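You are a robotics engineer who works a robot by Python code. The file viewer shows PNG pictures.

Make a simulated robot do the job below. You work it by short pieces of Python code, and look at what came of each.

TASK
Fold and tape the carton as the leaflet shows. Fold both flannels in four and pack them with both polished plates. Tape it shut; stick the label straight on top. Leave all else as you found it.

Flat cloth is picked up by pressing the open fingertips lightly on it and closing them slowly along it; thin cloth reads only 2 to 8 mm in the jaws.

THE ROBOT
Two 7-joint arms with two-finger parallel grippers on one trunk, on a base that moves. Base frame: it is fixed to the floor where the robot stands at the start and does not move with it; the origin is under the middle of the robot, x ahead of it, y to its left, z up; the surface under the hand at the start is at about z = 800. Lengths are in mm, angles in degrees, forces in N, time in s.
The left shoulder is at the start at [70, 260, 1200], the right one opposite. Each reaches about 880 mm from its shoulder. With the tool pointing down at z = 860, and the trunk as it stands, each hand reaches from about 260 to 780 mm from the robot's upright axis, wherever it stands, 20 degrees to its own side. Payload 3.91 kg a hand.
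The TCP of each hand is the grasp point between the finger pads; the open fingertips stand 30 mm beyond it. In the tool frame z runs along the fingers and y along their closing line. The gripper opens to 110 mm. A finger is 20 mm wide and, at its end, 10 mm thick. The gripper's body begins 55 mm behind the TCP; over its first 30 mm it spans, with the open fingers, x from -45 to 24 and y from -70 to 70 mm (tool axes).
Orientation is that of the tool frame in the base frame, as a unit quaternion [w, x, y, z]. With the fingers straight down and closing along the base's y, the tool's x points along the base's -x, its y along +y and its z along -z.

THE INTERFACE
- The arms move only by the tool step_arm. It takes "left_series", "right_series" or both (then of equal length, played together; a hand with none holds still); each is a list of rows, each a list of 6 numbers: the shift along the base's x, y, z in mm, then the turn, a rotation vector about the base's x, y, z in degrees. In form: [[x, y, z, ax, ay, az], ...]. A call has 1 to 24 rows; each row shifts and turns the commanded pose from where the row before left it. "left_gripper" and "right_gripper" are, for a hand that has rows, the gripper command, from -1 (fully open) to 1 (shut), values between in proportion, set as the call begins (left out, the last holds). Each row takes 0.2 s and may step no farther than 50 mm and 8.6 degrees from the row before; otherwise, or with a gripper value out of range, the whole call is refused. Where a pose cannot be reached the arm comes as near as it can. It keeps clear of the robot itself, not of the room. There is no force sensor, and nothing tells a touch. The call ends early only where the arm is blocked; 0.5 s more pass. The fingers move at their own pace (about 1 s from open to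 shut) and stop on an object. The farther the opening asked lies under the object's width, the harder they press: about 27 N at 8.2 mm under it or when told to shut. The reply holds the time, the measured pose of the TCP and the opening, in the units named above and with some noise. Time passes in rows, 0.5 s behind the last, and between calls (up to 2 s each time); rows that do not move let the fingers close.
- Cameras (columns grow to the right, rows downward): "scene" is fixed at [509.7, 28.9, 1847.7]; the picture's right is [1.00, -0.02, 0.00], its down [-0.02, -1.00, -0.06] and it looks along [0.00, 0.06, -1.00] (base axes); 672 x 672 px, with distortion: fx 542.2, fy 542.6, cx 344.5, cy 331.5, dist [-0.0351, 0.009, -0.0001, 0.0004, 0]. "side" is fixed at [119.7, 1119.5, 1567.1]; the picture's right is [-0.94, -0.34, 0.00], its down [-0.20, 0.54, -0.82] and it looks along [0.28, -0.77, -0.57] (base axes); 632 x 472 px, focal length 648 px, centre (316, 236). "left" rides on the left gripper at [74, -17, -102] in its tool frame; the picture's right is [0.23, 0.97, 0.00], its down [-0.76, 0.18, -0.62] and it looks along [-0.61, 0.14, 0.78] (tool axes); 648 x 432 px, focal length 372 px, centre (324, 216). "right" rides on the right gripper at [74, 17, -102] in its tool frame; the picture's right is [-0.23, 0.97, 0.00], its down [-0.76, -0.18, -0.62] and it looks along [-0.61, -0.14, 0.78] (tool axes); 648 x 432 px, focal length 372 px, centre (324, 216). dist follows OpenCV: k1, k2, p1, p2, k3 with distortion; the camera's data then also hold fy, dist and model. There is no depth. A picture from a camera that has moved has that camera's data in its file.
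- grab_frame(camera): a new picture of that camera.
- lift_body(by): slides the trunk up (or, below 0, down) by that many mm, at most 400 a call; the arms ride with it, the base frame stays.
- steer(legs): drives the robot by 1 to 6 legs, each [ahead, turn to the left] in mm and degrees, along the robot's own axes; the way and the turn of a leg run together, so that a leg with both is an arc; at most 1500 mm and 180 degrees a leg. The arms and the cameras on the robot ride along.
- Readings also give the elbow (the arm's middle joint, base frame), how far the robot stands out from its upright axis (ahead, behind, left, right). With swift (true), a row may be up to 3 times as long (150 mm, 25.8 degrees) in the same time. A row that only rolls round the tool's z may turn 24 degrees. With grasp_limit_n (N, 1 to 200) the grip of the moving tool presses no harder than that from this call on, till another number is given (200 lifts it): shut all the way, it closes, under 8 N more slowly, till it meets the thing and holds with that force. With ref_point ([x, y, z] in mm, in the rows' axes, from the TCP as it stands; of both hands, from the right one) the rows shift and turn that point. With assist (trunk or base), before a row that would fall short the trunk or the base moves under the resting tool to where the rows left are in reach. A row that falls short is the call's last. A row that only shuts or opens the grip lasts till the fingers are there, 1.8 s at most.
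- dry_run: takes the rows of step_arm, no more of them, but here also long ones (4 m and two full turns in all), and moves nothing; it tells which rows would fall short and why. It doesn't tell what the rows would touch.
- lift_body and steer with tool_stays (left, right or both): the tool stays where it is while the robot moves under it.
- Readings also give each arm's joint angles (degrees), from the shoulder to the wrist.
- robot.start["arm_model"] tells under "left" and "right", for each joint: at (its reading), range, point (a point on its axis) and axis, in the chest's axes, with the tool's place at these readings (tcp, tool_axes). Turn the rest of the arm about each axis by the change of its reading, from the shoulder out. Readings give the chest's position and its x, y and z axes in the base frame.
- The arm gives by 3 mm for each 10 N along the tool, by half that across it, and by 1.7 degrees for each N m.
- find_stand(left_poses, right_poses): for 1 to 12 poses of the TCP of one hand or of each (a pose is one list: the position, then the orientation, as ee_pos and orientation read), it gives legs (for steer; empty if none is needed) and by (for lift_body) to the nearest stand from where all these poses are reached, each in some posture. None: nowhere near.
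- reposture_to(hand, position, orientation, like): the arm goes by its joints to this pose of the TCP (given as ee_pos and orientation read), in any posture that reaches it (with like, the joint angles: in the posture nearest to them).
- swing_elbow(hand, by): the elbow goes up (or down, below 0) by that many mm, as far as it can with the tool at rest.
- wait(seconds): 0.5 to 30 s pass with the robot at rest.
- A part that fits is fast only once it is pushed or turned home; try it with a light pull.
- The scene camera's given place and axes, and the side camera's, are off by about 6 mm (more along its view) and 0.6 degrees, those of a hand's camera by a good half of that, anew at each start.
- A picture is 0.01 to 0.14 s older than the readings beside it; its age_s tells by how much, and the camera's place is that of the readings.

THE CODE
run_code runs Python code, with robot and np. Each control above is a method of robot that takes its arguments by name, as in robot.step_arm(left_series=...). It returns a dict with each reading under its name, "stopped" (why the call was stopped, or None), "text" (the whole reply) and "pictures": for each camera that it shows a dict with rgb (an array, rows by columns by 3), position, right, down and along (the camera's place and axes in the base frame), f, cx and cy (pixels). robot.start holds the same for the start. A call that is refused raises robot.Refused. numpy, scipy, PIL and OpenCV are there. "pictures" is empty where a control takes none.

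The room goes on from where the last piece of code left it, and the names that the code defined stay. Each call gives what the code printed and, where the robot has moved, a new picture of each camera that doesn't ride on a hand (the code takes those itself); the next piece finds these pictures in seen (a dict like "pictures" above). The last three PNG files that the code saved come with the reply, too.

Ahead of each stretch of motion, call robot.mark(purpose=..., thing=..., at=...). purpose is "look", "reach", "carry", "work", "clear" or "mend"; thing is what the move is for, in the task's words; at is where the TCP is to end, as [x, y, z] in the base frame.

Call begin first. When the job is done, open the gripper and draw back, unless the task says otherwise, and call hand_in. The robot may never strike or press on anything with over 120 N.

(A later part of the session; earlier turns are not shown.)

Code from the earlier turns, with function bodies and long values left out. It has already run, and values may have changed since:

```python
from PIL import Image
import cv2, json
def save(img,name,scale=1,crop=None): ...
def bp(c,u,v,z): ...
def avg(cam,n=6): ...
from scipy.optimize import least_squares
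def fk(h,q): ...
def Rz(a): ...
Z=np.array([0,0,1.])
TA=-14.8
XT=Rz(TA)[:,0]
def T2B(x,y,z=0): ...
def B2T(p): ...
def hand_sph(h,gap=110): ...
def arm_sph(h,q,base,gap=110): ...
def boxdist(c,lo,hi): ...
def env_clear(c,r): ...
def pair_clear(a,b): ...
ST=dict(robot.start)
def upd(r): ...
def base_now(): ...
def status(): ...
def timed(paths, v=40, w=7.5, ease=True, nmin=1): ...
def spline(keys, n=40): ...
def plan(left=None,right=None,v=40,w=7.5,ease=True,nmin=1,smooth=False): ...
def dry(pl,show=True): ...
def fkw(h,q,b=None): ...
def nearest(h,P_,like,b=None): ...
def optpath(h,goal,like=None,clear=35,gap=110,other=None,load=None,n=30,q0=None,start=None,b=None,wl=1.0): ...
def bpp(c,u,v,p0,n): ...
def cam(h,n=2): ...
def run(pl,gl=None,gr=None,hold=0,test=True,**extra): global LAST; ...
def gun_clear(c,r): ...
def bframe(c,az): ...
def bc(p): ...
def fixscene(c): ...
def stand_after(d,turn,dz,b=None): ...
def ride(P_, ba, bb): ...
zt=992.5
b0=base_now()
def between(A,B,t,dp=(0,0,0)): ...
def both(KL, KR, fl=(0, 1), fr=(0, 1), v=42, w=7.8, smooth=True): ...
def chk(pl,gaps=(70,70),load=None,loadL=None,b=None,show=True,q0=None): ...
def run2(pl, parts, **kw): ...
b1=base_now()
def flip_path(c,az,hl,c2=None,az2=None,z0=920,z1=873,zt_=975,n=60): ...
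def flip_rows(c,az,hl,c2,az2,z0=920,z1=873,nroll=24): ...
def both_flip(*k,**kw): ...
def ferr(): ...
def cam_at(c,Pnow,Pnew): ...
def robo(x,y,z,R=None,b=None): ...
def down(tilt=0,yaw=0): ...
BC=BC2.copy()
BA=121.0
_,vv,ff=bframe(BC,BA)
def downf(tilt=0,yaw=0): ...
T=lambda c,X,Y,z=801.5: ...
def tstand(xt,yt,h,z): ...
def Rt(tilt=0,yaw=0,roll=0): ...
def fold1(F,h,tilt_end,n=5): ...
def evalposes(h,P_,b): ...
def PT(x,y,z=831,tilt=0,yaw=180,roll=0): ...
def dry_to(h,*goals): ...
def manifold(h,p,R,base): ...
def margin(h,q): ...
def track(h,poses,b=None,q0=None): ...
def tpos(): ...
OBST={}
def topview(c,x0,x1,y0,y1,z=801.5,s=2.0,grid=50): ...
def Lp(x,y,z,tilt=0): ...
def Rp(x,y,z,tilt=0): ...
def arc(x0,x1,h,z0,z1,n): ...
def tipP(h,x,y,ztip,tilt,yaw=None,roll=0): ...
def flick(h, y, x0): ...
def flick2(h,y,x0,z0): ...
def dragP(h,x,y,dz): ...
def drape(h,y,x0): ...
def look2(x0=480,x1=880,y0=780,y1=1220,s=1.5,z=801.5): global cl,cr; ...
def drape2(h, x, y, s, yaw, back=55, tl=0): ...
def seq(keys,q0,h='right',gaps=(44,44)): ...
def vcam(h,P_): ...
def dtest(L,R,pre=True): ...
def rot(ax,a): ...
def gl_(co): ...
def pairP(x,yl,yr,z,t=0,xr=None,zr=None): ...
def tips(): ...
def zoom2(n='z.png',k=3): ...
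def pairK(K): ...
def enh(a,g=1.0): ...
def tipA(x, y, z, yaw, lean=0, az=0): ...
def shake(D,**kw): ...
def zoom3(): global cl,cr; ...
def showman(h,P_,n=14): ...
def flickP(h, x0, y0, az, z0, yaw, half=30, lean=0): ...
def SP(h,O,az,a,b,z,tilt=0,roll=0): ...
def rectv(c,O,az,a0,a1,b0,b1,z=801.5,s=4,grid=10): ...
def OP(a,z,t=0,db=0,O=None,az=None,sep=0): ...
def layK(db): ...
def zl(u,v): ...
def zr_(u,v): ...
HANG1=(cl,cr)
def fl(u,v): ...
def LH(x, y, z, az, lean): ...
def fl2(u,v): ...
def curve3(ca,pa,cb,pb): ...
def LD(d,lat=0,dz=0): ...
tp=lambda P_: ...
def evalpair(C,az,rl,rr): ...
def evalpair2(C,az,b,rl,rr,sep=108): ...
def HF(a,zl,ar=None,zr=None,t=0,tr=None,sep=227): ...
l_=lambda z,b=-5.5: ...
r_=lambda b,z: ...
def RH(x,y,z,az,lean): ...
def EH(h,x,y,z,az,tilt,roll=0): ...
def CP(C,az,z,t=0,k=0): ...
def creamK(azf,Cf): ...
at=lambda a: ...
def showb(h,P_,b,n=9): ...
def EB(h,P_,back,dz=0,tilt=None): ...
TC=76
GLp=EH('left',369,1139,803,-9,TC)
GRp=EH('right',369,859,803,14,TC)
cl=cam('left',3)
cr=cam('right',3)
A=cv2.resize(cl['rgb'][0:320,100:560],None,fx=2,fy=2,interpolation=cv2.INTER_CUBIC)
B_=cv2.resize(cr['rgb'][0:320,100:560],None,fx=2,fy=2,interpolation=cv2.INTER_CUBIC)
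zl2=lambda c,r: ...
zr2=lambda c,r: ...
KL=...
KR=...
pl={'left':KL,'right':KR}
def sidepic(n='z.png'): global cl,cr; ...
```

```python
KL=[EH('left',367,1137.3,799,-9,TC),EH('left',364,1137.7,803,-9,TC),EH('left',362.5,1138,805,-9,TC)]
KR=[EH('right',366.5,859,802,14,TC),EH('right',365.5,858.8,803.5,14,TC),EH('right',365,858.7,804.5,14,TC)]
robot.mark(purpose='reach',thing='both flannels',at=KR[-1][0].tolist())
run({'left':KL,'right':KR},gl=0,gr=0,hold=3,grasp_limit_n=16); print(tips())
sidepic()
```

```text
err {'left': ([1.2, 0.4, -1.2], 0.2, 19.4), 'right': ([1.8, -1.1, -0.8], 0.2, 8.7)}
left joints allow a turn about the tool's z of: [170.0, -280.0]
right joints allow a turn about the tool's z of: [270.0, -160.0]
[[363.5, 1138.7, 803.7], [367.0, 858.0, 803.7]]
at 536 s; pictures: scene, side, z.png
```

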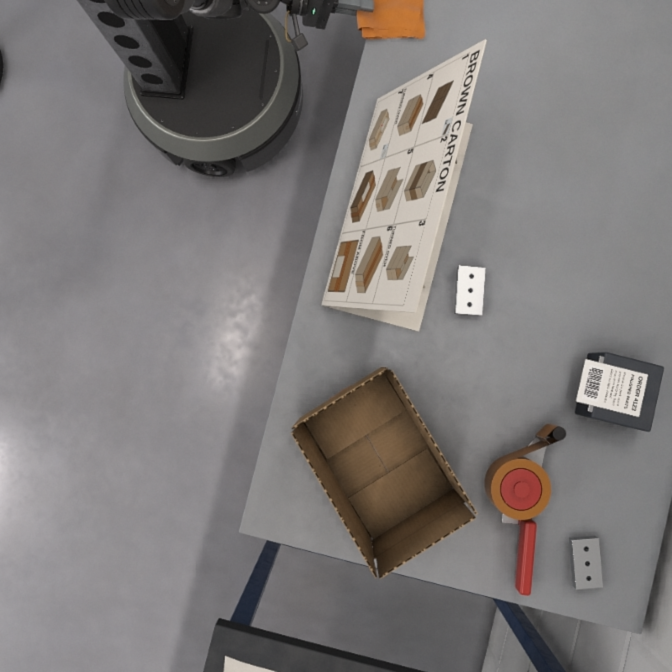

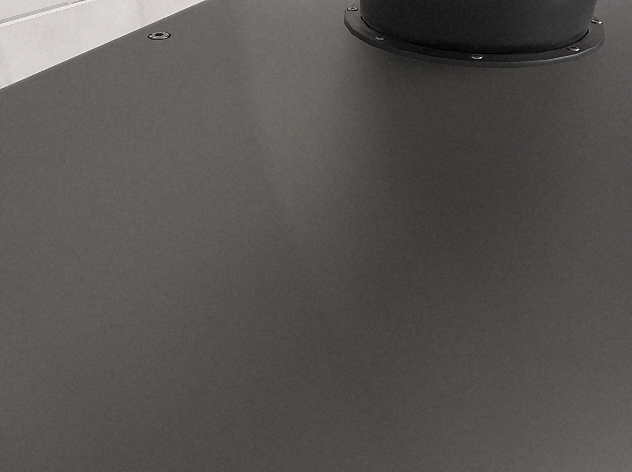

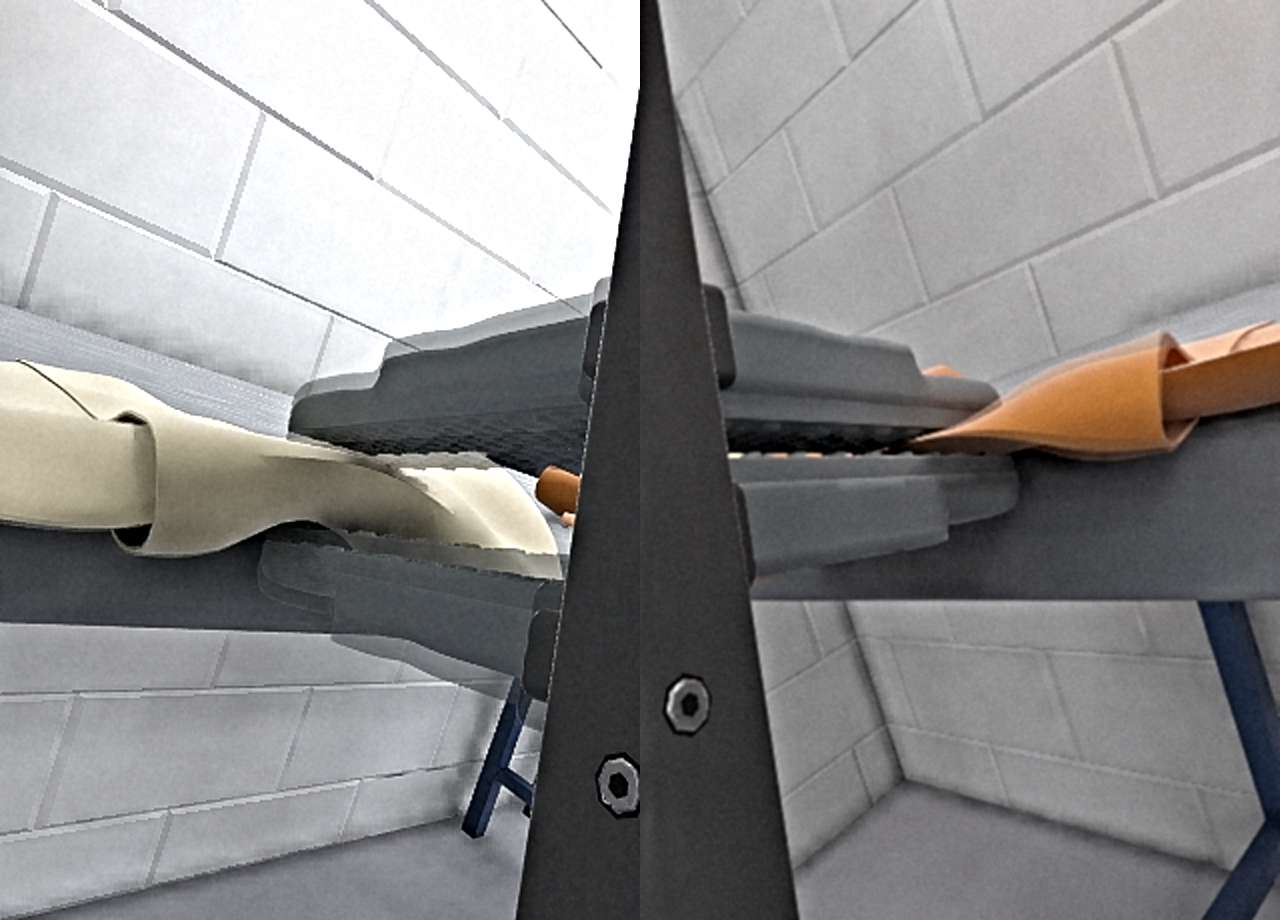

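```python
r=upd(robot.wait(seconds=0.5)); print(ST['left_finger_gap'],ST['right_finger_gap'])
sidepic()
```

```text
3.2 2.9
at 536 s; pictures: scene, side, z.png
```

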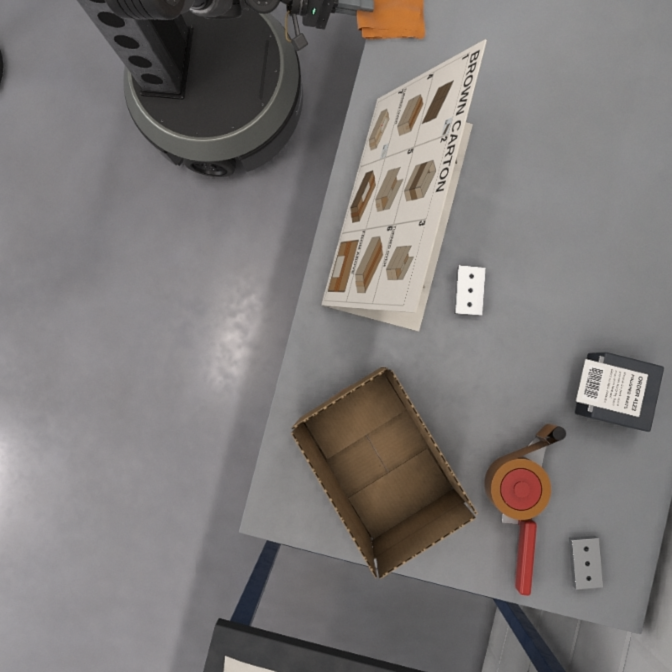

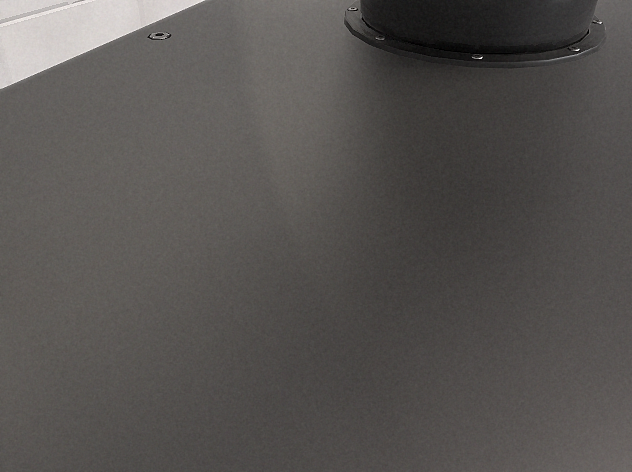

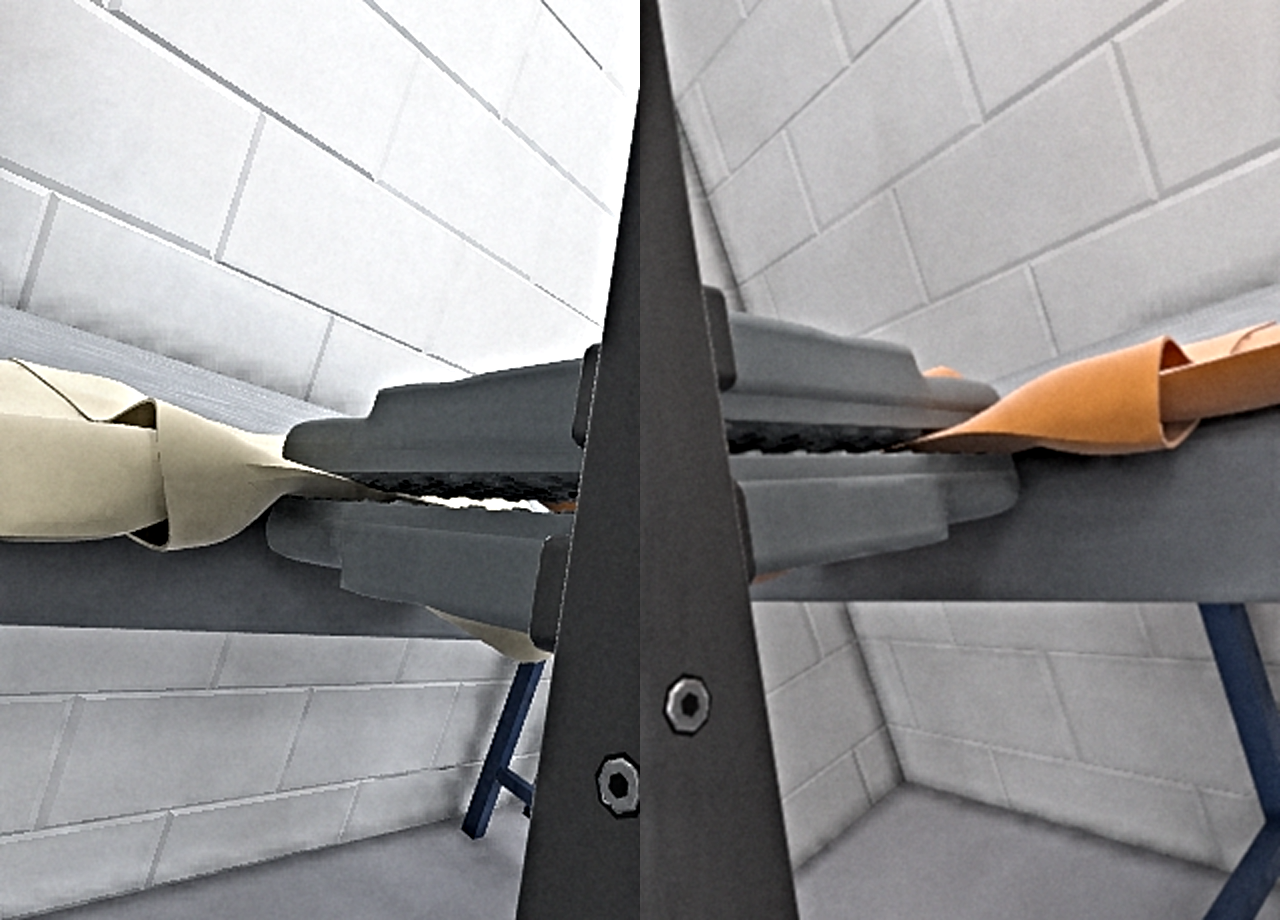

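```python
KL=[EH('left',372,1137,835,-9,72),EH('left',398,1130,890,-9,55),EH('left',412,1125,935,-9,35)]
KR=[EH('right',375,861,835,14,72),EH('right',400,868,890,14,55),EH('right',414,872,935,14,35)]
pl=plan(left=KL,right=KR,smooth=True,v=24,w=5); chk(pl,gaps=(3,3))
robot.mark(purpose='carry',thing='both flannels',at=KR[-1][0].tolist())
run(pl,hold=2); status()
cl=cam('left',3); cr=cam('right',3)
Image.fromarray(np.hstack([enh(c['rgb'],0.8) for c in (cl,cr)])).save('h.png')
```

```text
n 10 {'Ltable': (4, 0), 'Rtable': (2, 0)} {'left': (23, [51, 27, -80, 93, -39, -52, 13]), 'right': (23, [18, 20, -38, 103, -22, -73, -31])}
err {'left': ([2.0, 1.5, -1.6], 0.3, 3.4), 'right': ([2.1, -0.9, -1.0], 0.3, 2.7)}
left joints allow a turn about the tool's z of: [230.0, -240.0]
right joints allow a turn about the tool's z of: [150.0, -250.0]
left [672.  990.9 958. ] z [0.52, -0.23, -0.82] x [0.4, 0.92, -0.0] gap 3.4 q [52, 27, -82, 93, -38, -52, 14]
right [607.9 736.7 958.6] z [0.58, -0.01, -0.82] x [-0.01, -1.0, -0.0] gap 2.7 q [18, 20, -39, 102, -23, -73, -29]
base [95.3, 943.9, -6.6, 1423.2] t 539.7
at 540 s; pictures: scene, side, h.png
```

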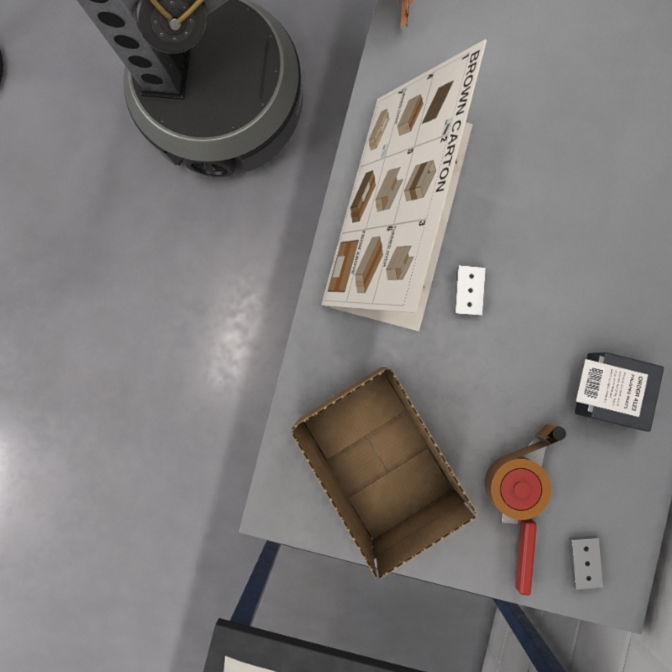

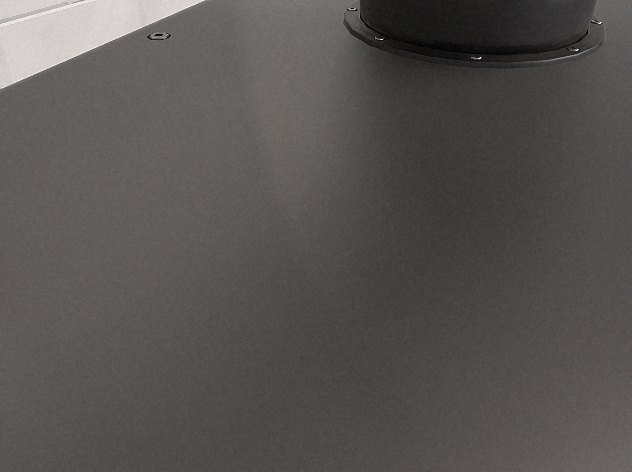

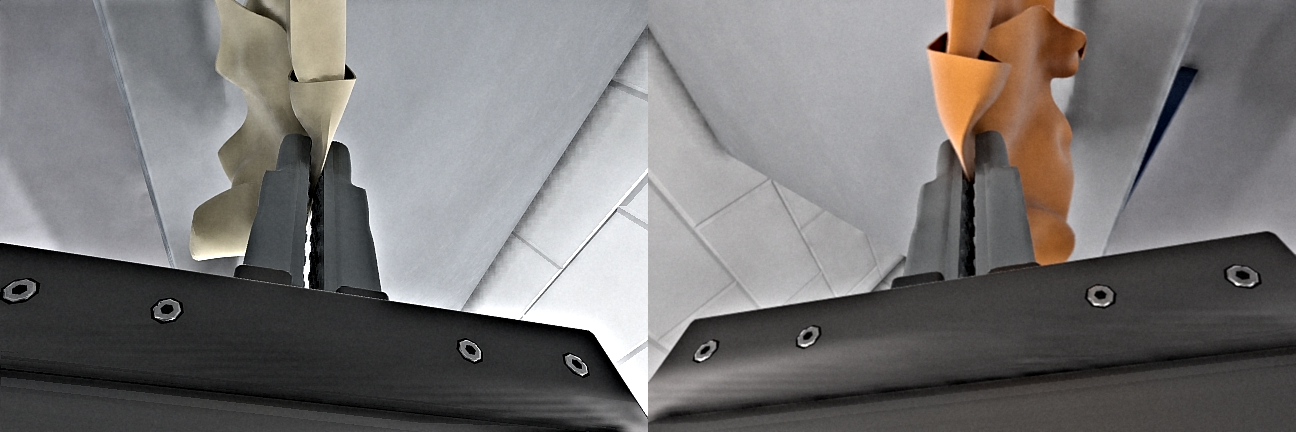

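```python
print(BC,BA,zt,b0,b1)
sc=fixscene(avg('scene',6)); SC_PACK=sc
save(enh(sc['rgb'],0.5),'s.png',4,(270,350,500,600))
```

```text
[ 563.8 -138.6    0. ] 121.0 992.5 (45.1, -19.0, np.float64(-7.816517870259473), 1426.9) (125.8, -5.4, np.float64(27.110855187933012), 1426.8)
at 540 s; pictures: s.png
```

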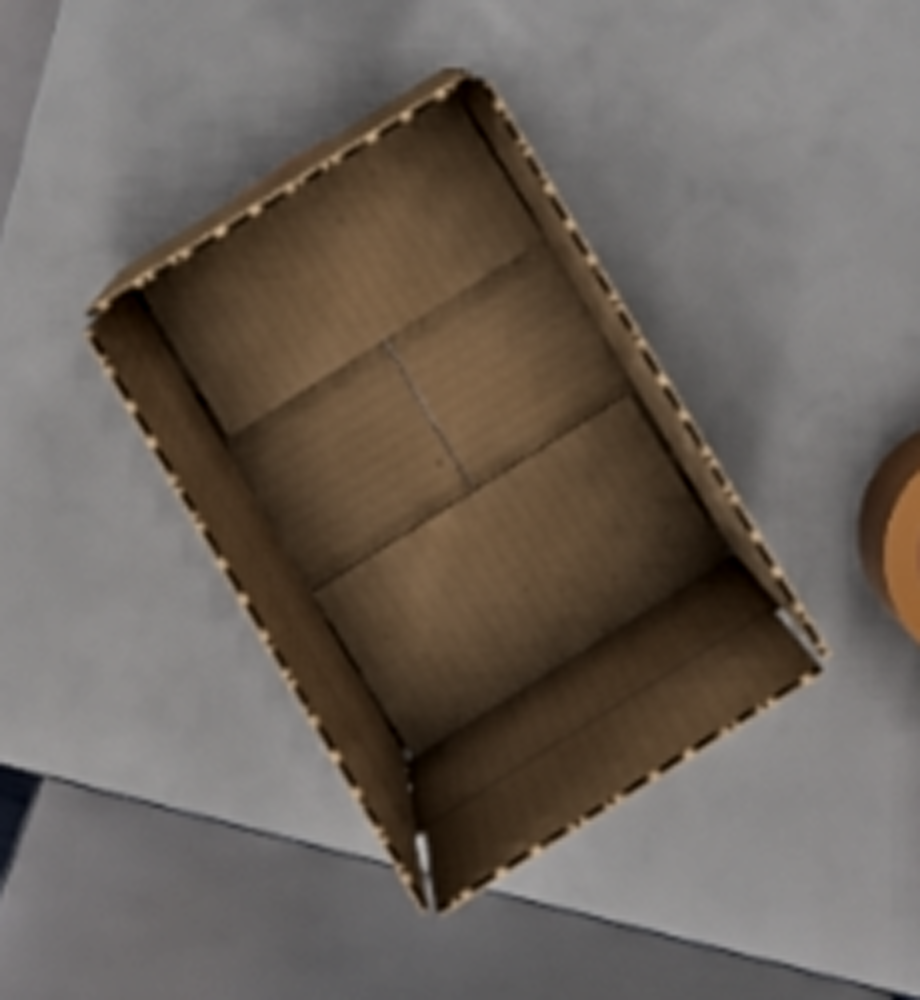

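```python
def sz(u,v): return (270+(u+0.5)/4-0.5,350+(v+0.5)/4-0.5)
print(vv,ff)
for nm,pts,z in (('short+',[(95,310),(462,76)],989),('short-',[(440,910),(820,672)],989),('long near',[(90,325),(428,908)],992),('long far',[(490,82),(826,655)],992),('inner+',[(230,436),(545,240)],807),('inner-',[(315,593),(630,397)],807),('floor',[(410,762),(735,558)],807),('seam',[(388,342),(472,486)],803)):
    print(nm,[bc(bp(sc,*sz(*p),z)).round(1).tolist() for p in pts])
a=np.hstack([cv2.resize(enh(sc['rgb'][255:325,440:500],0.5),None,fx=10,fy=10,interpolation=cv2.INTER_CUBIC),cv2.resize(enh(sc['rgb'][528:598,557:617],0.5),None,fx=10,fy=10,interpolation=cv2.INTER_CUBIC)])
Image.fromarray(a).save('p.png')
```

```text
[-0.5  0.9  0. ] [0.9 0.5 0. ]
short+ [[133.1, -74.8, 989.0], [134.0, 93.8, 989.0]]
short- [[-130.9, -83.6, 989.0], [-132.6, 88.1, 989.0]]
long near [[129.4, -79.0, 992.0], [-126.8, -86.6, 992.0]]
long far [[126.4, 101.6, 992.0], [-127.3, 93.4, 992.0]]
inner+ [[41.2, -78.5, 807.0], [39.8, 95.6, 807.0]]
inner- [[-41.6, -83.5, 807.0], [-43.2, 90.1, 807.0]]
floor [[-131.2, -87.4, 807.0], [-132.5, 91.5, 807.0]]
seam [[38.3, 7.4, 803.0], [-39.5, 5.0, 803.0]]
at 540 s; pictures: p.png
```

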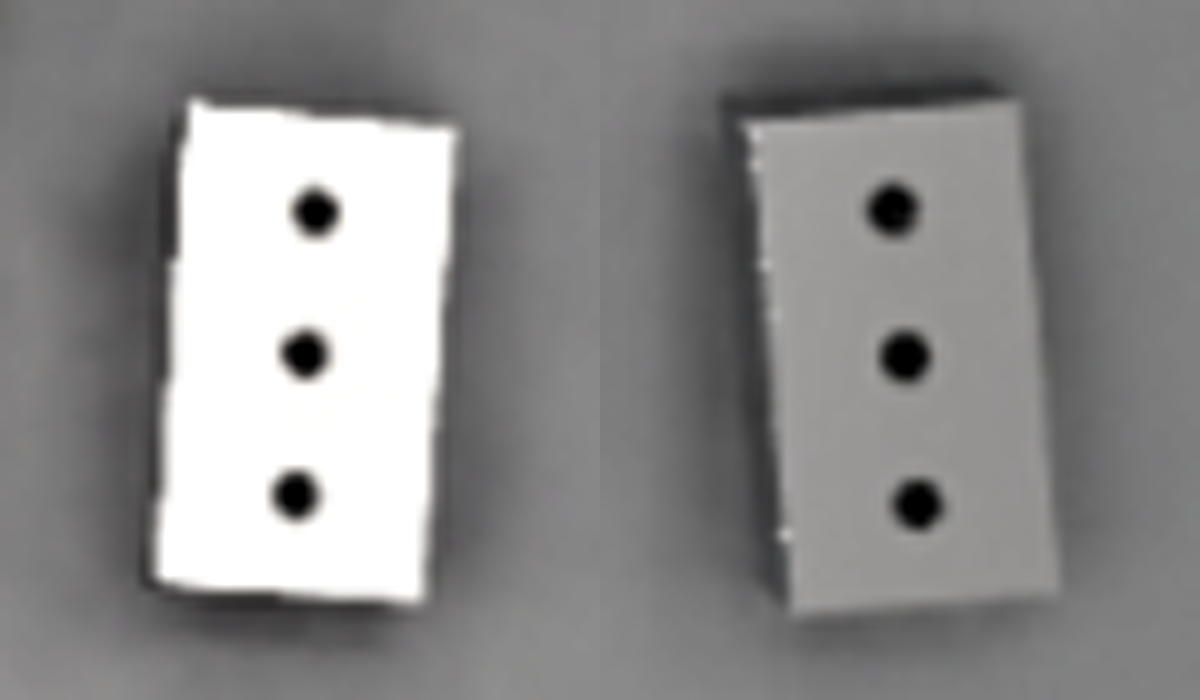

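```python
BC=BC+ff*7.0+vv*0.5; BA=119.2; _,vv,ff=bframe(BC,BA); print(BC)
def pz(u,v,k): return ((440,557)[k]+(u-600*k+0.5)/10-0.5,(255,528)[k]+(v+0.5)/10-0.5)
PLATE=[]
for k,pts in enumerate(([(188,102),(458,128),(425,603),(156,580)],[(745,121),(1019,102),(1060,594),(792,614)])):
    P4=np.array([bp(sc,*pz(*p,k),814) for p in pts]); d=(P4[0]-P4[3])+(P4[1]-P4[2]); azp=np.degrees(np.arctan2(d[1],d[0]))
    print(P4.mean(0).round(1),round(azp,1),[round(float(np.linalg.norm(P4[i]-P4[i-1])),1) for i in range(4)]); PLATE.append((P4.mean(0),azp))
def walls(p,r,top=992):
    l=np.stack([(p-BC)@vv,(p-BC)@ff,p[:,2]],-1); d=[]
    for lo,hi in (((129,-92,800),(134,92,top)),((-134,-92,800),(-129,92,top)),((-133,87.5,800),(133,93,top)),((-133,-93,800),(133,-87.5,top))):
        d.append((boxdist(l,np.array(lo),np.array(hi))-r).min())
    return min(d)
OBST.clear(); OBST['wall']=walls; OBST['gun']=gun_clear
def IB(h,a,lat,z,tilt=0,roll=0,yaw=0):
    R=Rz(BA-180-TA+yaw)@Rt(tilt,270 if h=='left' else 90,roll); return (BC+vv*a+ff*lat+Z*z-30*R[:,2],R)
def GB(c,az,z,lean=0,leanaz=0):
    # camera toward base azimuth az; fingers lean toward base azimuth leanaz
    R=rot([np.sin(np.radians(leanaz)),-np.cos(np.radians(leanaz)),0],np.radians(lean))@down(0,az+180); return (np.r_[c[:2],z]-30*R[:,2],R)
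print(GB(BC,0,800)[1][:,0],GB(BC,0,800,20,0)[1][:,2])
for nm,b in (('b0',b0),('b1',b1)):
    print(nm,'orange end'); showb('right',IB('right',28,0,822,12,-8),b,6)
    print(nm,'cream end'); showb('left',IB('left',28,0,845,14,8),b,6)
    print(nm,'plate1'); showb('right',GB(PLATE[0][0],PLATE[0][1]-180,803),b,6)
```

```text
[ 569.6 -134.6    0. ]
[752.3 168.2 814. ] 84.2 [91.4, 51.6, 90.9, 51.1]
[ 954.2 -345.9  814. ] 93.2 [90.7, 51.6, 90.5, 50.3]
[ 1. -0.  0.] [ 0.3  0.  -0.9]
b0 orange end
   [ 47 -16 -52  22 -50 -67  56] 1196.0 7.0
   [ 43 -14 -46  30 -44 -75  48] 1176.0 9.0
   [ 39 -13 -43  35 -36 -80  39] 1159.0 10.0
   [ 37 -13 -41  38 -29 -82  32] 1151.0 10.0
   [ 33 -14 -41  43  -4 -86   8] 1135.0 9.0
   [ 34 -13 -41  43 -12 -85  16] 1138.0 10.0
   [ 32 -19 -40  38  31 -82 -24] 1142.0 4.0
b0 cream end
   [  77  -15 -147   68  -30  -10   40] 1318.0 0.0
   [  65   -3 -115   65  -47  -25   14] 1255.0 20.0
   [ 52   1 -87  63 -54 -41  -8] 1194.0 24.0
   [ 39   1 -63  63 -52 -58 -31] 1143.0 24.0
   [ 28  -2 -45  67 -38 -70 -60] 1105.0 21.0
   [ 20  -7 -37  71  -8 -75 -97] 1084.0 16.0
   [  16  -16  -30   69   28  -72 -137] 1089.0 3.0
b0 plate1
b1 orange end
   [  74   18 -145   98  -45  -18  170] 1300.0 2.0
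   [  60   29 -115   95  -67  -28  158] 1243.0 14.0
   [  12   24  -60   92   82 -112  -29] 1082.0 2.0
   [   2   20  -39   98   48 -106  -12] 1065.0 9.0
   [  -5   12  -17  101    4 -103   12] 1054.0 12.0
   [  -4    2    4   98  -44 -105   38] 1048.0 10.0
   [   1   -7   21   93  -79 -111   56] 1050.0 4.0
b1 cream end
b1 plate1
at 540 s; pictures: none, as the robot has not moved
```

```python
import time
for q in ([40,5,-10,2,0,-60,0],[40,5,-10,30,0,-60,0],[40,5,-10,135,0,-60,0]):
    p,R,ps,axs=fk('right',np.array(q,float)); print(ps[1].round(),[round(float(np.linalg.norm(ps[k]-ps[1]))) for k in (3,4,5)],(R.T@(ps[5]-p)).round(),(R.T@(ps[4]-p)).round())
t0=time.time(); manifold('right',*IB('right',28,0,822,12,-8),b0); print(time.time()-t0)
```

```text
[  70. -260.    0.] [380, 611, 689] [  -0.    0. -190.] [  67.    0. -229.]
[  70. -260.    0.] [380, 607, 681] [  -0.    0. -190.] [  67.    0. -229.]
[  70. -260.    0.] [380, 321, 327] [  -0.    0. -190.] [  67.    0. -229.]
0.0041065216064453125
at 540 s; pictures: none, as the robot has not moved
```

```python
def bm(h,P_,b):
    q,E=manifold(h,*P_,b); return float(margin(h,q).max()) if len(q) else -50.
def plateW(k,s,lean=7): c,azp=PLATE[k]; az=azp+(180 if s<0 else 0); return GB(c,az,803,lean,az)
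def placeW(a,s,lean=7,z=815): az=BA-90+(180 if s<0 else 0); return GB(BC+vv*a,az,z,lean,az)
res=[]
for X in (60,100,140,180,220):
  for Y in (20,80,140,200):
    if np.hypot(X-395,Y+138)<352: continue
    for H in (0,10,20,30,40):
      for Zc in (1200,1270,1340):
        b=tstand(X,Y,H,Zc)
        m=[bm('right',IB('right',28,0,822,12,-8),b),max(bm('right',plateW(0,s),b) for s in (1,-1)),max(bm('right',plateW(1,s),b) for s in (1,-1)),min(bm('right',placeW(a,-1),b) for a in (-35,35)),bm('left',IB('left',28,0,845,14,8),b)]
        res.append((X,Y,H,Zc,*np.round(m)))
res=np.array(res)
o=np.argsort(-res[:,4:8].min(1)); print(res[o[:15]].astype(int))
o=np.argsort(-res[:,4:9].min(1)); print(res[o[:10]].astype(int))
```

```text
[[ 220  200   30 1340    3   32   32   15  -50]
 [ 180  200   40 1340    1   31   13   15  -50]
 [  60   20    0 1200    5  -50  -50   11   24]
 [  60   20    0 1270    4  -50  -50   10   24]
 [  60   20   10 1270   15  -50  -50   21   16]
 [  60   20   10 1340   14  -50  -50   21   17]
 [  60   20    0 1340    9  -50  -50    7   26]
 [  60   20   10 1200   16  -50  -50   22   15]
 [  60   20   20 1340   17  -50  -50   23    7]
 [  60   20   30 1200    8    6  -50   17  -50]
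 [  60   20   30 1270   12  -50  -50   20  -50]
 [  60   20   30 1340   17  -50  -50   25  -50]
 [  60   20   40 1200    1   23  -50   12  -50]
 [  60   20   40 1270    6   18  -50   18  -50]
 [  60   20   20 1200   15  -50  -50   20    6]]
[[  60   20    0 1200    5  -50  -50   11   24]
 [  60   20    0 1270    4  -50  -50   10   24]
 [  60   20    0 1340    9  -50  -50    7   26]
 [  60   20   10 1200   16  -50  -50   22   15]
 [  60   20   10 1270   15  -50  -50   21   16]
 [  60   20   10 1340   14  -50  -50   21   17]
 [  60   20   20 1200   15  -50  -50   20    6]
 [  60   20   20 1270   17  -50  -50   22    7]
 [  60   20   20 1340   17  -50  -50   23    7]
 [  60   20   30 1200    8    6  -50   17  -50]]
at 540 s; pictures: none, as the robot has not moved
```

```python
b0L=(b0[0],b0[1],b0[2],1340.); b1L=(b1[0],b1[1],b1[2],1340.)
print('orange b0',bm('right',IB('right',28,0,822,12,-8),b0L),'b1',bm('right',IB('right',28,0,822,12,-8),b1L),'cream b0',bm('left',IB('left',28,0,845,14,8),b0L))
for s in (1,-1): print('W',s,'p1',bm('right',plateW(0,s),b1L),'p2',bm('right',plateW(1,s),b1L),[bm('right',placeW(a,s),b1L) for a in (-35,35)])
def plateL(k,s,lean): c,azp=PLATE[k]; az=azp-90; return GB(c,az+(180 if s<0 else 0),803+10*np.sin(np.radians(lean)),lean,az)
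def placeL(a,s,lean,d=1,z=812): az=BA-180+(0 if d>0 else 180); return GB(BC+vv*a,az+(180 if s<0 else 0),z+10*np.sin(np.radians(lean)),lean,az)
for zc in (1340,1280):
  for s in (1,-1):
    for lean in (0,10,15,20,25):
        b=(b1[0],b1[1],b1[2],zc); P_=placeL(-33,s,lean); hs=hand_sph('right',100)
        print(zc,'L',s,lean,'p1',round(bm('right',plateL(0,s,lean),b)),'p2',round(bm('right',plateL(1,s,lean),b)),[round(bm('right',placeL(a,s,lean),b)) for a in (-33,33)],'wall',round(walls(P_[0]+hs[:,:3]@P_[1].T,hs[:,3])))
```

```text
orange b0 10.912492033596678 b1 1.1404729987614246 cream b0 23.1375249782373
W 1 p1 25.257568862320294 p2 -50.0 [25.14944191214896, 22.495468395773614]
W -1 p1 15.956042284043956 p2 -50.0 [24.670355745161842, 16.0]
1340 L 1 0 p1 20 p2 -50 [27, 26] wall -2
1340 L 1 10 p1 24 p2 -50 [18, 17] wall 15
1340 L 1 15 p1 26 p2 17 [15, 11] wall 15
1340 L 1 20 p1 27 p2 31 [13, 11] wall 15
1340 L 1 25 p1 28 p2 39 [9, 7] wall 15
1340 L -1 0 p1 20 p2 -50 [27, 26] wall 15
1340 L -1 10 p1 24 p2 -50 [18, 17] wall 15
1340 L -1 15 p1 26 p2 18 [15, 11] wall 15
1340 L -1 20 p1 27 p2 33 [13, 11] wall 15
1340 L -1 25 p1 28 p2 41 [9, 7] wall 15
1280 L 1 0 p1 22 p2 -50 [12, 3] wall -2
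1280 L 1 10 p1 24 p2 28 [17, 2] wall 15
1280 L 1 15 p1 24 p2 37 [14, 5] wall 15
1280 L 1 20 p1 24 p2 44 [7, 7] wall 15
1280 L 1 25 p1 26 p2 46 [4, 2] wall 15
1280 L -1 0 p1 20 p2 -50 [12, 3] wall 15
1280 L -1 10 p1 20 p2 31 [17, 2] wall 15
1280 L -1 15 p1 22 p2 40 [14, 5] wall 15
1280 L -1 20 p1 24 p2 45 [7, 7] wall 15
1280 L -1 25 p1 26 p2 49 [4, 2] wall 15
at 540 s; pictures: none, as the robot has not moved
```

```python
print([B2T(bp(HANG1[0],u,v,0)).round().tolist() for u,v in ((41,80),(101,120))])
b_=base_now(); bL=(b_[0],b_[1],b_[2],1340.)
def legs_end(b,legs):
    for d,t in legs: b=stand_after(d,t,0,b)
    return b
def res_(x):
    e=legs_end(bL,[(100,x[0]),(x[1],0),(100,x[2])]); return [e[0]-b0[0],e[1]-b0[1],(e[2]-b0[2])*10]
x=least_squares(res_,[-94,840,93]).x; LEGS=[[100,round(x[0],1)],[round(x[1]),0],[100,round(x[2],1)]]; print(LEGS)
RPRE=IB('right',-72,0,1125,25,-8)
Bq=Rz(b0[2]); LPRE=(Bq@np.array([385,205,0.])+[b0[0],b0[1],1135]-30*(Rz(b0[2]-TA-25)@Rt(30,270,0))[:,2],Rz(b0[2]-TA-25)@Rt(30,270,0))
def bundle(P_):
    t=P_[0]+30*P_[1][:,2]; xh=P_[1][:,0].copy(); xh[2]=0; xh/=np.linalg.norm(xh)
    return np.array([t+xh*s-Z*d for s in (-55,0,55) for d in (0,45,88)]),np.full(9,18.)
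GRc=ride(RPRE,b_,(b0[0],b0[1],b0[2],1340.)); GLc=ride(LPRE,b_,(b0[0],b0[1],b0[2],1340.))
print(tp(GRc).round(),tp(GLc).round())
pl=plan(left=[GLc],right=[GRc],v=30,w=5); Q=chk(pl,gaps=(3,3),load=bundle,loadL=bundle); print(dry(pl,False)['text'][:300])
q0={h:Q[h][-1] for h in Q}; b=bL; worst={}
OBST2=dict(OBST)
for d,t in LEGS:
    for k in range(8):
        b=stand_after(d/8,t/8,0,b)
        for h,G_ in (('left',GLc),('right',GRc)):
            P_=ride(G_,b,b_)
            for nm,s in (('arm',arm_sph(h,q0[h],b,3)),('load',bundle(P_))):
                for a,v in list(env_clear(*s).items())+[('wall',walls(*s))]: worst[h+nm+a]=min(worst.get(h+nm+a,1e9),round(v))
print({k:v for k,v in worst.items() if v<150})
K=[IB('right',-74,0,1010,22,-8),IB('right',-76,0,925,20,-8),IB('right',-55,0,890,18,-8),IB('right',-20,0,855,15,-8),IB('right',12,0,828,13,-8),IB('right',28,0,822,12,-8)]
p=timed({'right':spline([RPRE]+K)},25,5); chk(p,gaps=(3,3),b=b0L,q0=q0)
```

```text
[[-1152.0, -1601.0, 0.0], [-1129.0, -2525.0, 0.0]]
[[100, np.float64(-94.2)], [833, 0], [100, np.float64(92.9)]]
[ 438.  920. 1208.] [ 203. 1195. 1218.]
n 14 {'ikerrl': (-64, 13), 'ikerrr': (-125, 13), 'loadrtable': (38, 0), 'loadltable': (39, 0)} {'left': (0, [99, 44, -83, 144, -84, -8, 75]), 'right': (0, [42, -2, -32, 89, -11, -115, -2])}
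left hand would fall short: row 10, 11, 12, 13, 14 (row 10: joint 4 at its end (1 is at the shoulder); short by 5.0 mm and 0.0 degrees; the last pose is in reach with the trunk moved by -200.0 mm; with assist the robot looks for a place from which the rows are in reach)
{'leftarmleaflet': 110, 'leftarmwall': 134, 'leftloadleaflet': 67, 'leftloadwall': 38, 'rightarmleaflet': 71, 'rightarmwall': 35, 'rightloadleaflet': 60, 'rightloadwall': 29}
n 15 {'ikerrr': (-115, 0), 'Rtable': (16, 14), 'Rwall': (-4, 14)} {'right': (0, [31, -12, -38, 65, -8, -104, 9])}
at 540 s; pictures: scene, side
```

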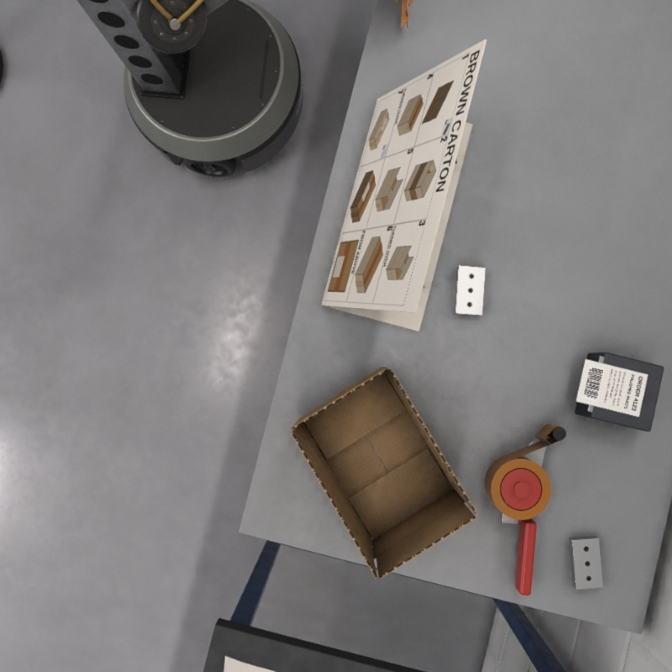

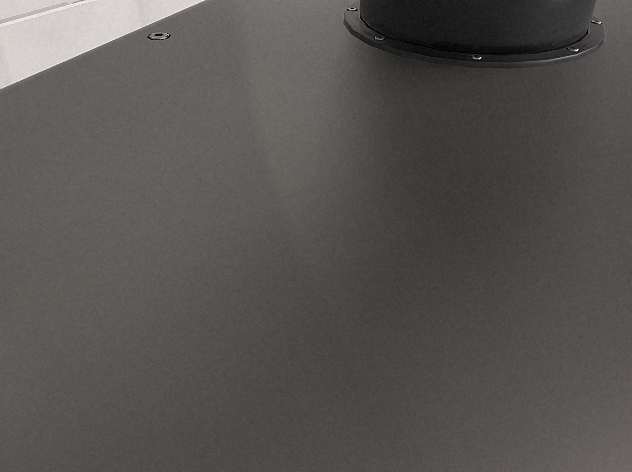

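```python
def layIB(h,d,yaw,zf=822,ae=26,te=11,ro=6,z0=0):
    # d=+1: the hand moves toward +vv; yaw 0: right camera to -ff, left camera to +ff
    s=1 if yaw==0 else -1; r=(-ro if h=='right' else ro)
    K=[(-66,1125,24),(-70,1010,21),(-74,925+z0,19),(-54,890+z0,17),(-20,855+z0,14),(10,828+z0,12),(ae,zf+z0,te)]
    return [IB(h,a*d,0,z,t*d*s,r,yaw) for a,z,t in K]
def bestpath(h,K,b,gap=3):
    p=timed({h:spline(K)},30,6)[h]; q,E=manifold(h,*K[0],b); best=(-99,None,None)
    for i in range(0,len(q),max(1,len(q)//7)):
        Q,Er=track(h,p,b,q[i]); m=margin(h,Q).min()-Er.max()*3
        if m>best[0]: best=(m,q[i],Q)
    if best[2] is None: return None
    w=min(walls(*arm_sph(h,qq,b,gap)) for qq in best[2]); return round(best[0]),round(w),best[1].round().astype(int).tolist(),best[2][-1].round().astype(int).tolist()
for nm,b in (('b0',b0),('b0 1380',b0[:3]+(1380,)),('mid',stand_after(41,17,-30,b0)),('b1',b1)):
    for yaw in (0,180):
        for d in (1,-1): print(nm,'R',yaw,d,bestpath('right',layIB('right',d,yaw),b))
for nm,b in (('b0',b0),('b0 1340',b0L)):
    for d in (1,-1): print(nm,'L',0,d,bestpath('left',layIB('left',d,0,z0=22),b))
```

```text
b0 R 0 1 (-17, -2, [105, -11, -128, 77, -76, 12, 137], [60, -22, -124, 22, -64, -1, 108])
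b0 R 0 -1 (-28, -3, [87, 5, -90, 72, -82, 21, 120], [59, -17, -147, 9, -48, 46, 107])
b0 R 180 1 (11, 4, [107, -4, -125, 93, -71, -2, -34], [68, -12, -132, 55, -50, -11, -52])
b0 R 180 -1 (24, 4, [93, 13, -101, 92, -58, 16, -44], [66, 1, -121, 46, -42, 11, -73])
b0 1380 R 0 1 (3, 4, [110, -9, -124, 78, -80, 15, 136], [71, -20, -134, 43, -62, 7, 126])
b0 1380 R 0 -1 (13, 4, [100, 5, -105, 79, -67, 35, 130], [71, -10, -133, 33, -53, 32, 108])
b0 1380 R 180 1 (13, 4, [113, -3, -123, 95, -71, 2, -34], [75, -10, -131, 66, -53, -12, -45])
b0 1380 R 180 -1 (26, 4, [98, 14, -101, 94, -59, 20, -41], [72, 5, -120, 59, -44, 8, -67])
mid R 0 1 (9, 4, [116, 11, -132, 113, -73, 10, 163], [75, 4, -133, 80, -57, -8, 151])
mid R 0 -1 (21, 4, [103, 32, -111, 113, -55, 22, 152], [73, 24, -125, 77, -45, 6, 125])
mid R 180 1 (11, 4, [116, 14, -130, 124, -73, -5, -9], [74, 9, -132, 91, -53, -27, -26])
mid R 180 -1 (22, 4, [99, 39, -104, 123, -55, 6, -24], [68, 33, -117, 88, -39, -11, -58])
b1 R 0 1 None
b1 R 0 -1 (8, 4, [114, 57, -133, 137, -44, 6, 160], [69, 47, -134, 97, -28, -8, 132])
b1 R 180 1 None
b1 R 180 -1 None
b0 L 0 1 (10, 4, [94, -4, -103, 83, -60, -12, 34], [67, -7, -119, 61, -47, -17, 17])
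b0 L 0 -1 None
b0 1340 L 0 1 (12, 4, [106, -4, -103, 86, -62, -2, 39], [79, -5, -120, 77, -53, -15, 30])
b0 1340 L 0 -1 None
at 540 s; pictures: none, as the robot has not moved
```

```python
hs=hand_sph('right',3)
for ro in (6,8,10):
    print(ro,[(lat,round(min(walls(P_[0]+hs[:,:3]@P_[1].T,hs[:,3]) for P_ in spline([IB('right',-a,lat,z,t,-ro,180) for a,z,t in [(-66,1125,24),(-70,1010,21),(-74,925,19),(-54,890,17),(-20,855,14),(10,828,12),(24,822,11)]])),1)) for lat in (0,-4,-8,-12)])
b0H=(b0[0],b0[1],b0[2],b_[3])
RPRE=IB('right',66,-6,1120,22,-7,180)
Rl=Rz(b0[2]-TA-20)@Rt(25,270,0); LPRE=(Bq@np.array([410,190,0.])+[b0[0],b0[1],1122]-30*Rl[:,2],Rl)
GRc=ride(RPRE,b_,b0H); GLc=ride(LPRE,b_,b0H); print(tp(GRc).round(),tp(GLc).round())
pR=optpath('right',GRc,like=[93,13,-101,92,-58,16,-44],gap=3,load=np.array([[0,0,90,60.]]))
pl=both([GLc],pR,smooth=False,v=32,w=6); Q=chk(pl,gaps=(3,3),load=bundle,loadL=bundle); print(dry(pl,False)['text'][:300])
print(np.round(Q['right'][::3]).astype(int)); print([tp(P_).round().tolist() for P_ in pl['right'][::4]])
```

```text
6 [(0, np.float64(3.7)), (-4, np.float64(7.7)), (-8, np.float64(11.7)), (-12, np.float64(9.8))]
8 [(0, np.float64(8.6)), (-4, np.float64(10.9)), (-8, np.float64(7.1)), (-12, np.float64(3.2))]
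10 [(0, np.float64(8.2)), (-4, np.float64(4.3)), (-8, np.float64(0.5)), (-12, np.float64(-3.3))]
[ 336. 1013. 1120.] [ 230. 1184. 1122.]
n 22 {'ikerrl': (-16, 21), 'loadrtable': (31, 0), 'loadltable': (32, 0)} {'left': (0, [91, 33, -99, 144, -84, -31, 90]), 'right': (0, [77, 13, -74, 91, -84, 0, -50])}
left hand would fall short: row 22 (row 22: joint 3, 4 at its end (1 is at the shoulder); short by 6.0 mm and 0.0 degrees; the last pose is in reach with the trunk moved by -250.0 mm; with assist the robot looks for a place from which the rows are in reach)
[[ 18  21 -40 103 -24 -72 -30]
 [ 21  24 -42 105 -30 -65 -36]
 [ 25  25 -42 106 -41 -57 -41]
 [ 30  26 -43 106 -53 -47 -43]
 [ 39  25 -46 104 -66 -36 -44]
 [ 49  22 -49 101 -77 -25 -47]
 [ 63  18 -59  95 -84 -13 -49]
 [ 77  13 -74  91 -84   0 -50]]
[[414.0, 875.0, 938.0], [413.0, 905.0, 963.0], [401.0, 938.0, 991.0], [383.0, 968.0, 1026.0], [362.0, 993.0, 1070.0], [338.0, 1011.0, 1116.0]]
at 540 s; pictures: scene, side
```

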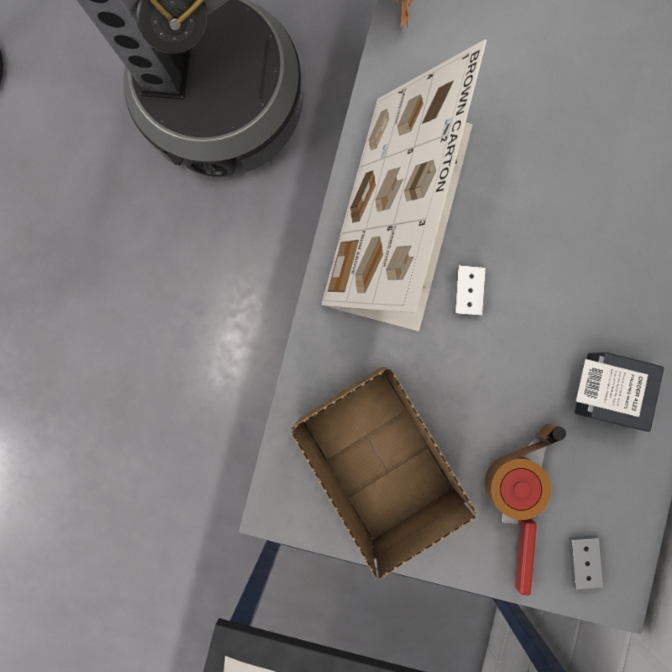

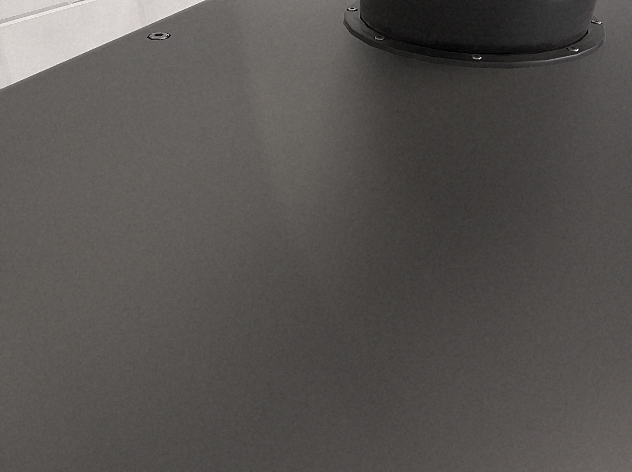

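```python
RPRE=IB('right',66,-5,1120,22,-7.5,180); GRc=ride(RPRE,b_,b0H)
qR=nearest('right',GRc,np.array([93,13,-101,92,-58,16,-44])); print(qR.round())
qs=np.array(ST['right_joint angles'],float); PP=[fkw('right',qs+(qR-qs)*t,b_) for t in np.linspace(0,1,9)]
print([(tp(P_).round().tolist(),round(float(np.degrees(np.arccos(-P_[1][2,2]))))) for P_ in PP])
def drive_clear(GLc,qL,GRc,qR,b):
    worst={}; bs=b
    for d,t in LEGS:
        for k in range(10):
            b=stand_after(d/10,t/10,0,b)
            for h,G_,q in (('left',GLc,qL),('right',GRc,qR)):
                P_=ride(G_,b,bs)
                for nm,s in (('arm',arm_sph(h,q,b,3)),('load',bundle(P_))):
                    for a,v in list(env_clear(*s).items())+[('wall',walls(*s))]: worst[h+nm+a]=min(worst.get(h+nm+a,1e9),round(v))
    return {k:v for k,v in worst.items() if v<120}
for x,y,z,azr,t,ro in ((250,230,945,-30,0,0),(270,200,945,-30,5,-8),(280,170,945,-20,0,-10)):
    Rl=Rz(b_[2]-TA+azr)@Rt(t,270,ro); GLc=(Rz(b_[2])@np.array([x,y,0.])+[b_[0],b_[1],z]-30*Rl[:,2],Rl)
    pl=plan(left=[GLc],v=32,w=6); Q=chk(pl,gaps=(3,3),loadL=bundle); print(dry(pl,False)['text'][:200]); print(drive_clear(GLc,Q['left'][-1],GRc,qR,b_), pair_clear(arm_sph('left',Q['left'][-1],b_,3),arm_sph('right',qR,b_,3)))
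```

```text
[  94.   14. -103.   96.  -56.   13.  -41.]
[([417.0, 872.0, 935.0], 35), ([437.0, 959.0, 989.0], 45), ([432.0, 1032.0, 1038.0], 51), ([411.0, 1085.0, 1074.0], 55), ([381.0, 1114.0, 1095.0], 54), ([354.0, 1120.0, 1104.0], 49), ([336.0, 1102.0, 1105.0], 42), ([331.0, 1065.0, 1108.0], 33), ([337.0, 1014.0, 1120.0], 23)]
n 12 {'loadltable': (28, 0)} {'left': (0, [63, 32, -112, 138, -84, -41, 79])}
every row is in reach
{'leftarmleaflet': 115, 'leftarmwall': 62, 'leftloadtable': 38, 'leftloadleaflet': 71, 'leftloadwall': 16, 'rightloadwall': 22} 197.98136931712577
n 11 {'loadltable': (28, 0)} {'left': (1, [50, 40, -89, 135, -83, -40, 58])}
every row is in reach
{'leftarmleaflet': 80, 'leftarmwall': 49, 'leftloadtable': 38, 'leftloadleaflet': 72, 'leftloadwall': 20, 'rightloadwall': 22} 214.94314138606632
n 11 {'loadltable': (28, 0)} {'left': (0, [52, 35, -89, 130, -84, -34, 70])}
every row is in reach
{'leftarmleaflet': 79, 'leftarmwall': 46, 'leftloadtable': 38, 'leftloadleaflet': 83, 'leftloadwall': 29, 'rightloadwall': 22} 176.91419535988263
at 540 s; pictures: scene, side
```

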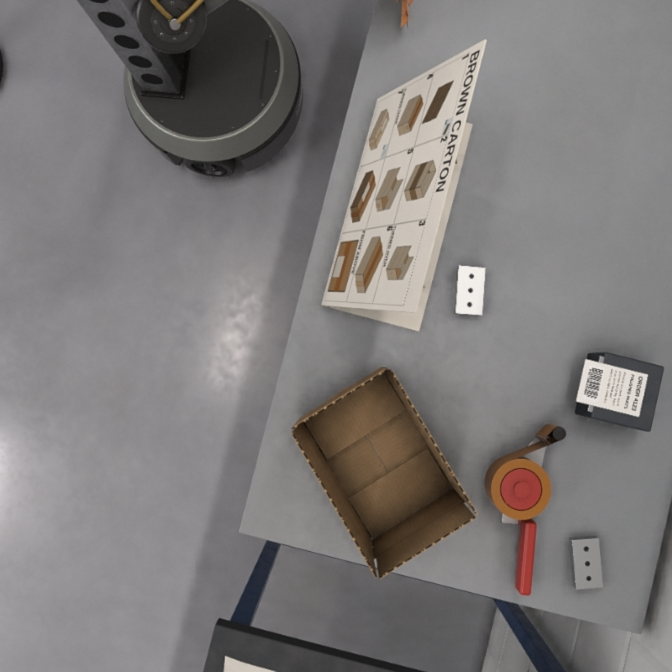

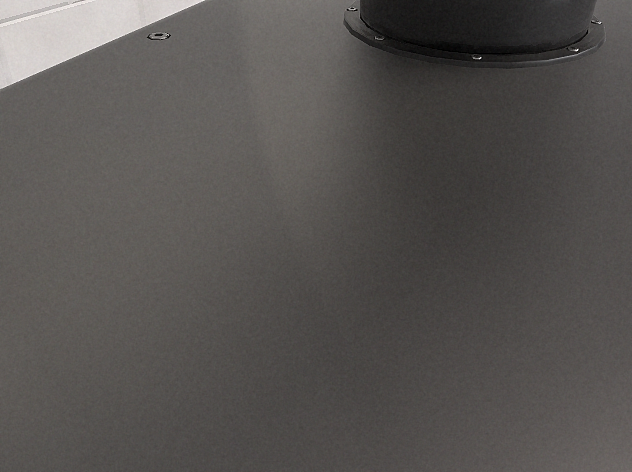

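```python
def orangeK(): return [IB('right',-a,-5,z,t,-7.5,180) for a,z,t in [(-70,1010,21),(-74,925,19),(-54,890,17),(-20,855,14),(10,828,12),(24,822,11)]]
pR=optpath('right',GRc,like=[93,13,-101,92,-58,16,-44],gap=3,load=np.array([[0,0,90,60.]]))
for x,y,z,azr,t,ro in ((275,165,935,10,0,-6),(285,150,935,0,0,-10),(285,140,935,-10,-3,-12)):
    Rl=Rz(b_[2]-TA+azr)@Rt(t,270,ro); GLc=(Rz(b_[2])@np.array([x,y,0.])+[b_[0],b_[1],z]-30*Rl[:,2],Rl)
    pl=both([GLc],pR,smooth=False,v=32,w=6); Q=chk(pl,gaps=(3,3),load=bundle,loadL=bundle); print(dry(pl,False)['text'][:200]); print(drive_clear(GLc,Q['left'][-1],GRc,Q['right'][-1],b_))
p=timed({'right':spline([RPRE]+orangeK())},25,5); Qd=chk(p,gaps=(3,3),b=b0H,q0={h:Q[h][-1] for h in Q}); print(np.round(Qd['right'][::3]).astype(int))
```

```text
n 22 {'loadrtable': (31, 0), 'loadltable': (27, 3)} {'left': (0, [58, 28, -101, 131, -83, -41, 111]), 'right': (0, [77, 13, -73, 91, -84, 0, -50])}
every row is in reach
{'leftarmleaflet': 91, 'leftarmwall': 43, 'leftloadtable': 31, 'leftloadleaflet': 106, 'leftloadwall': 59, 'rightloadwall': 22}
n 22 {'loadrtable': (31, 0), 'loadltable': (27, 2)} {'left': (0, [51, 31, -90, 129, -83, -39, 92]), 'right': (0, [77, 13, -73, 91, -84, 0, -50])}
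every row is in reach
{'leftarmleaflet': 74, 'leftarmwall': 38, 'leftloadtable': 29, 'leftloadleaflet': 99, 'leftloadwall': 50, 'rightloadwall': 22}
n 22 {'loadrtable': (31, 0), 'loadltable': (27, 2)} {'left': (1, [50, 31, -86, 126, -82, -33, 77]), 'right': (0, [77, 13, -73, 91, -84, 0, -50])}
every row is in reach
{'leftarmleaflet': 72, 'leftarmwall': 39, 'leftloadtable': 28, 'leftloadleaflet': 94, 'leftloadwall': 50, 'rightloadwall': 22}
n 15 {'Rtable': (16, 14), 'Rwall': (12, 14)} {'right': (2, [59, 6, -97, 47, -54, -5, -89])}
[[ 76  13 -75  90 -82  -1 -51]
 [ 71  12 -80  86 -76  -6 -58]
 [ 65  11 -85  78 -69  -9 -65]
 [ 61   8 -90  68 -62 -10 -74]
 [ 59   7 -94  54 -56  -7 -84]]
at 540 s; pictures: scene, side
```

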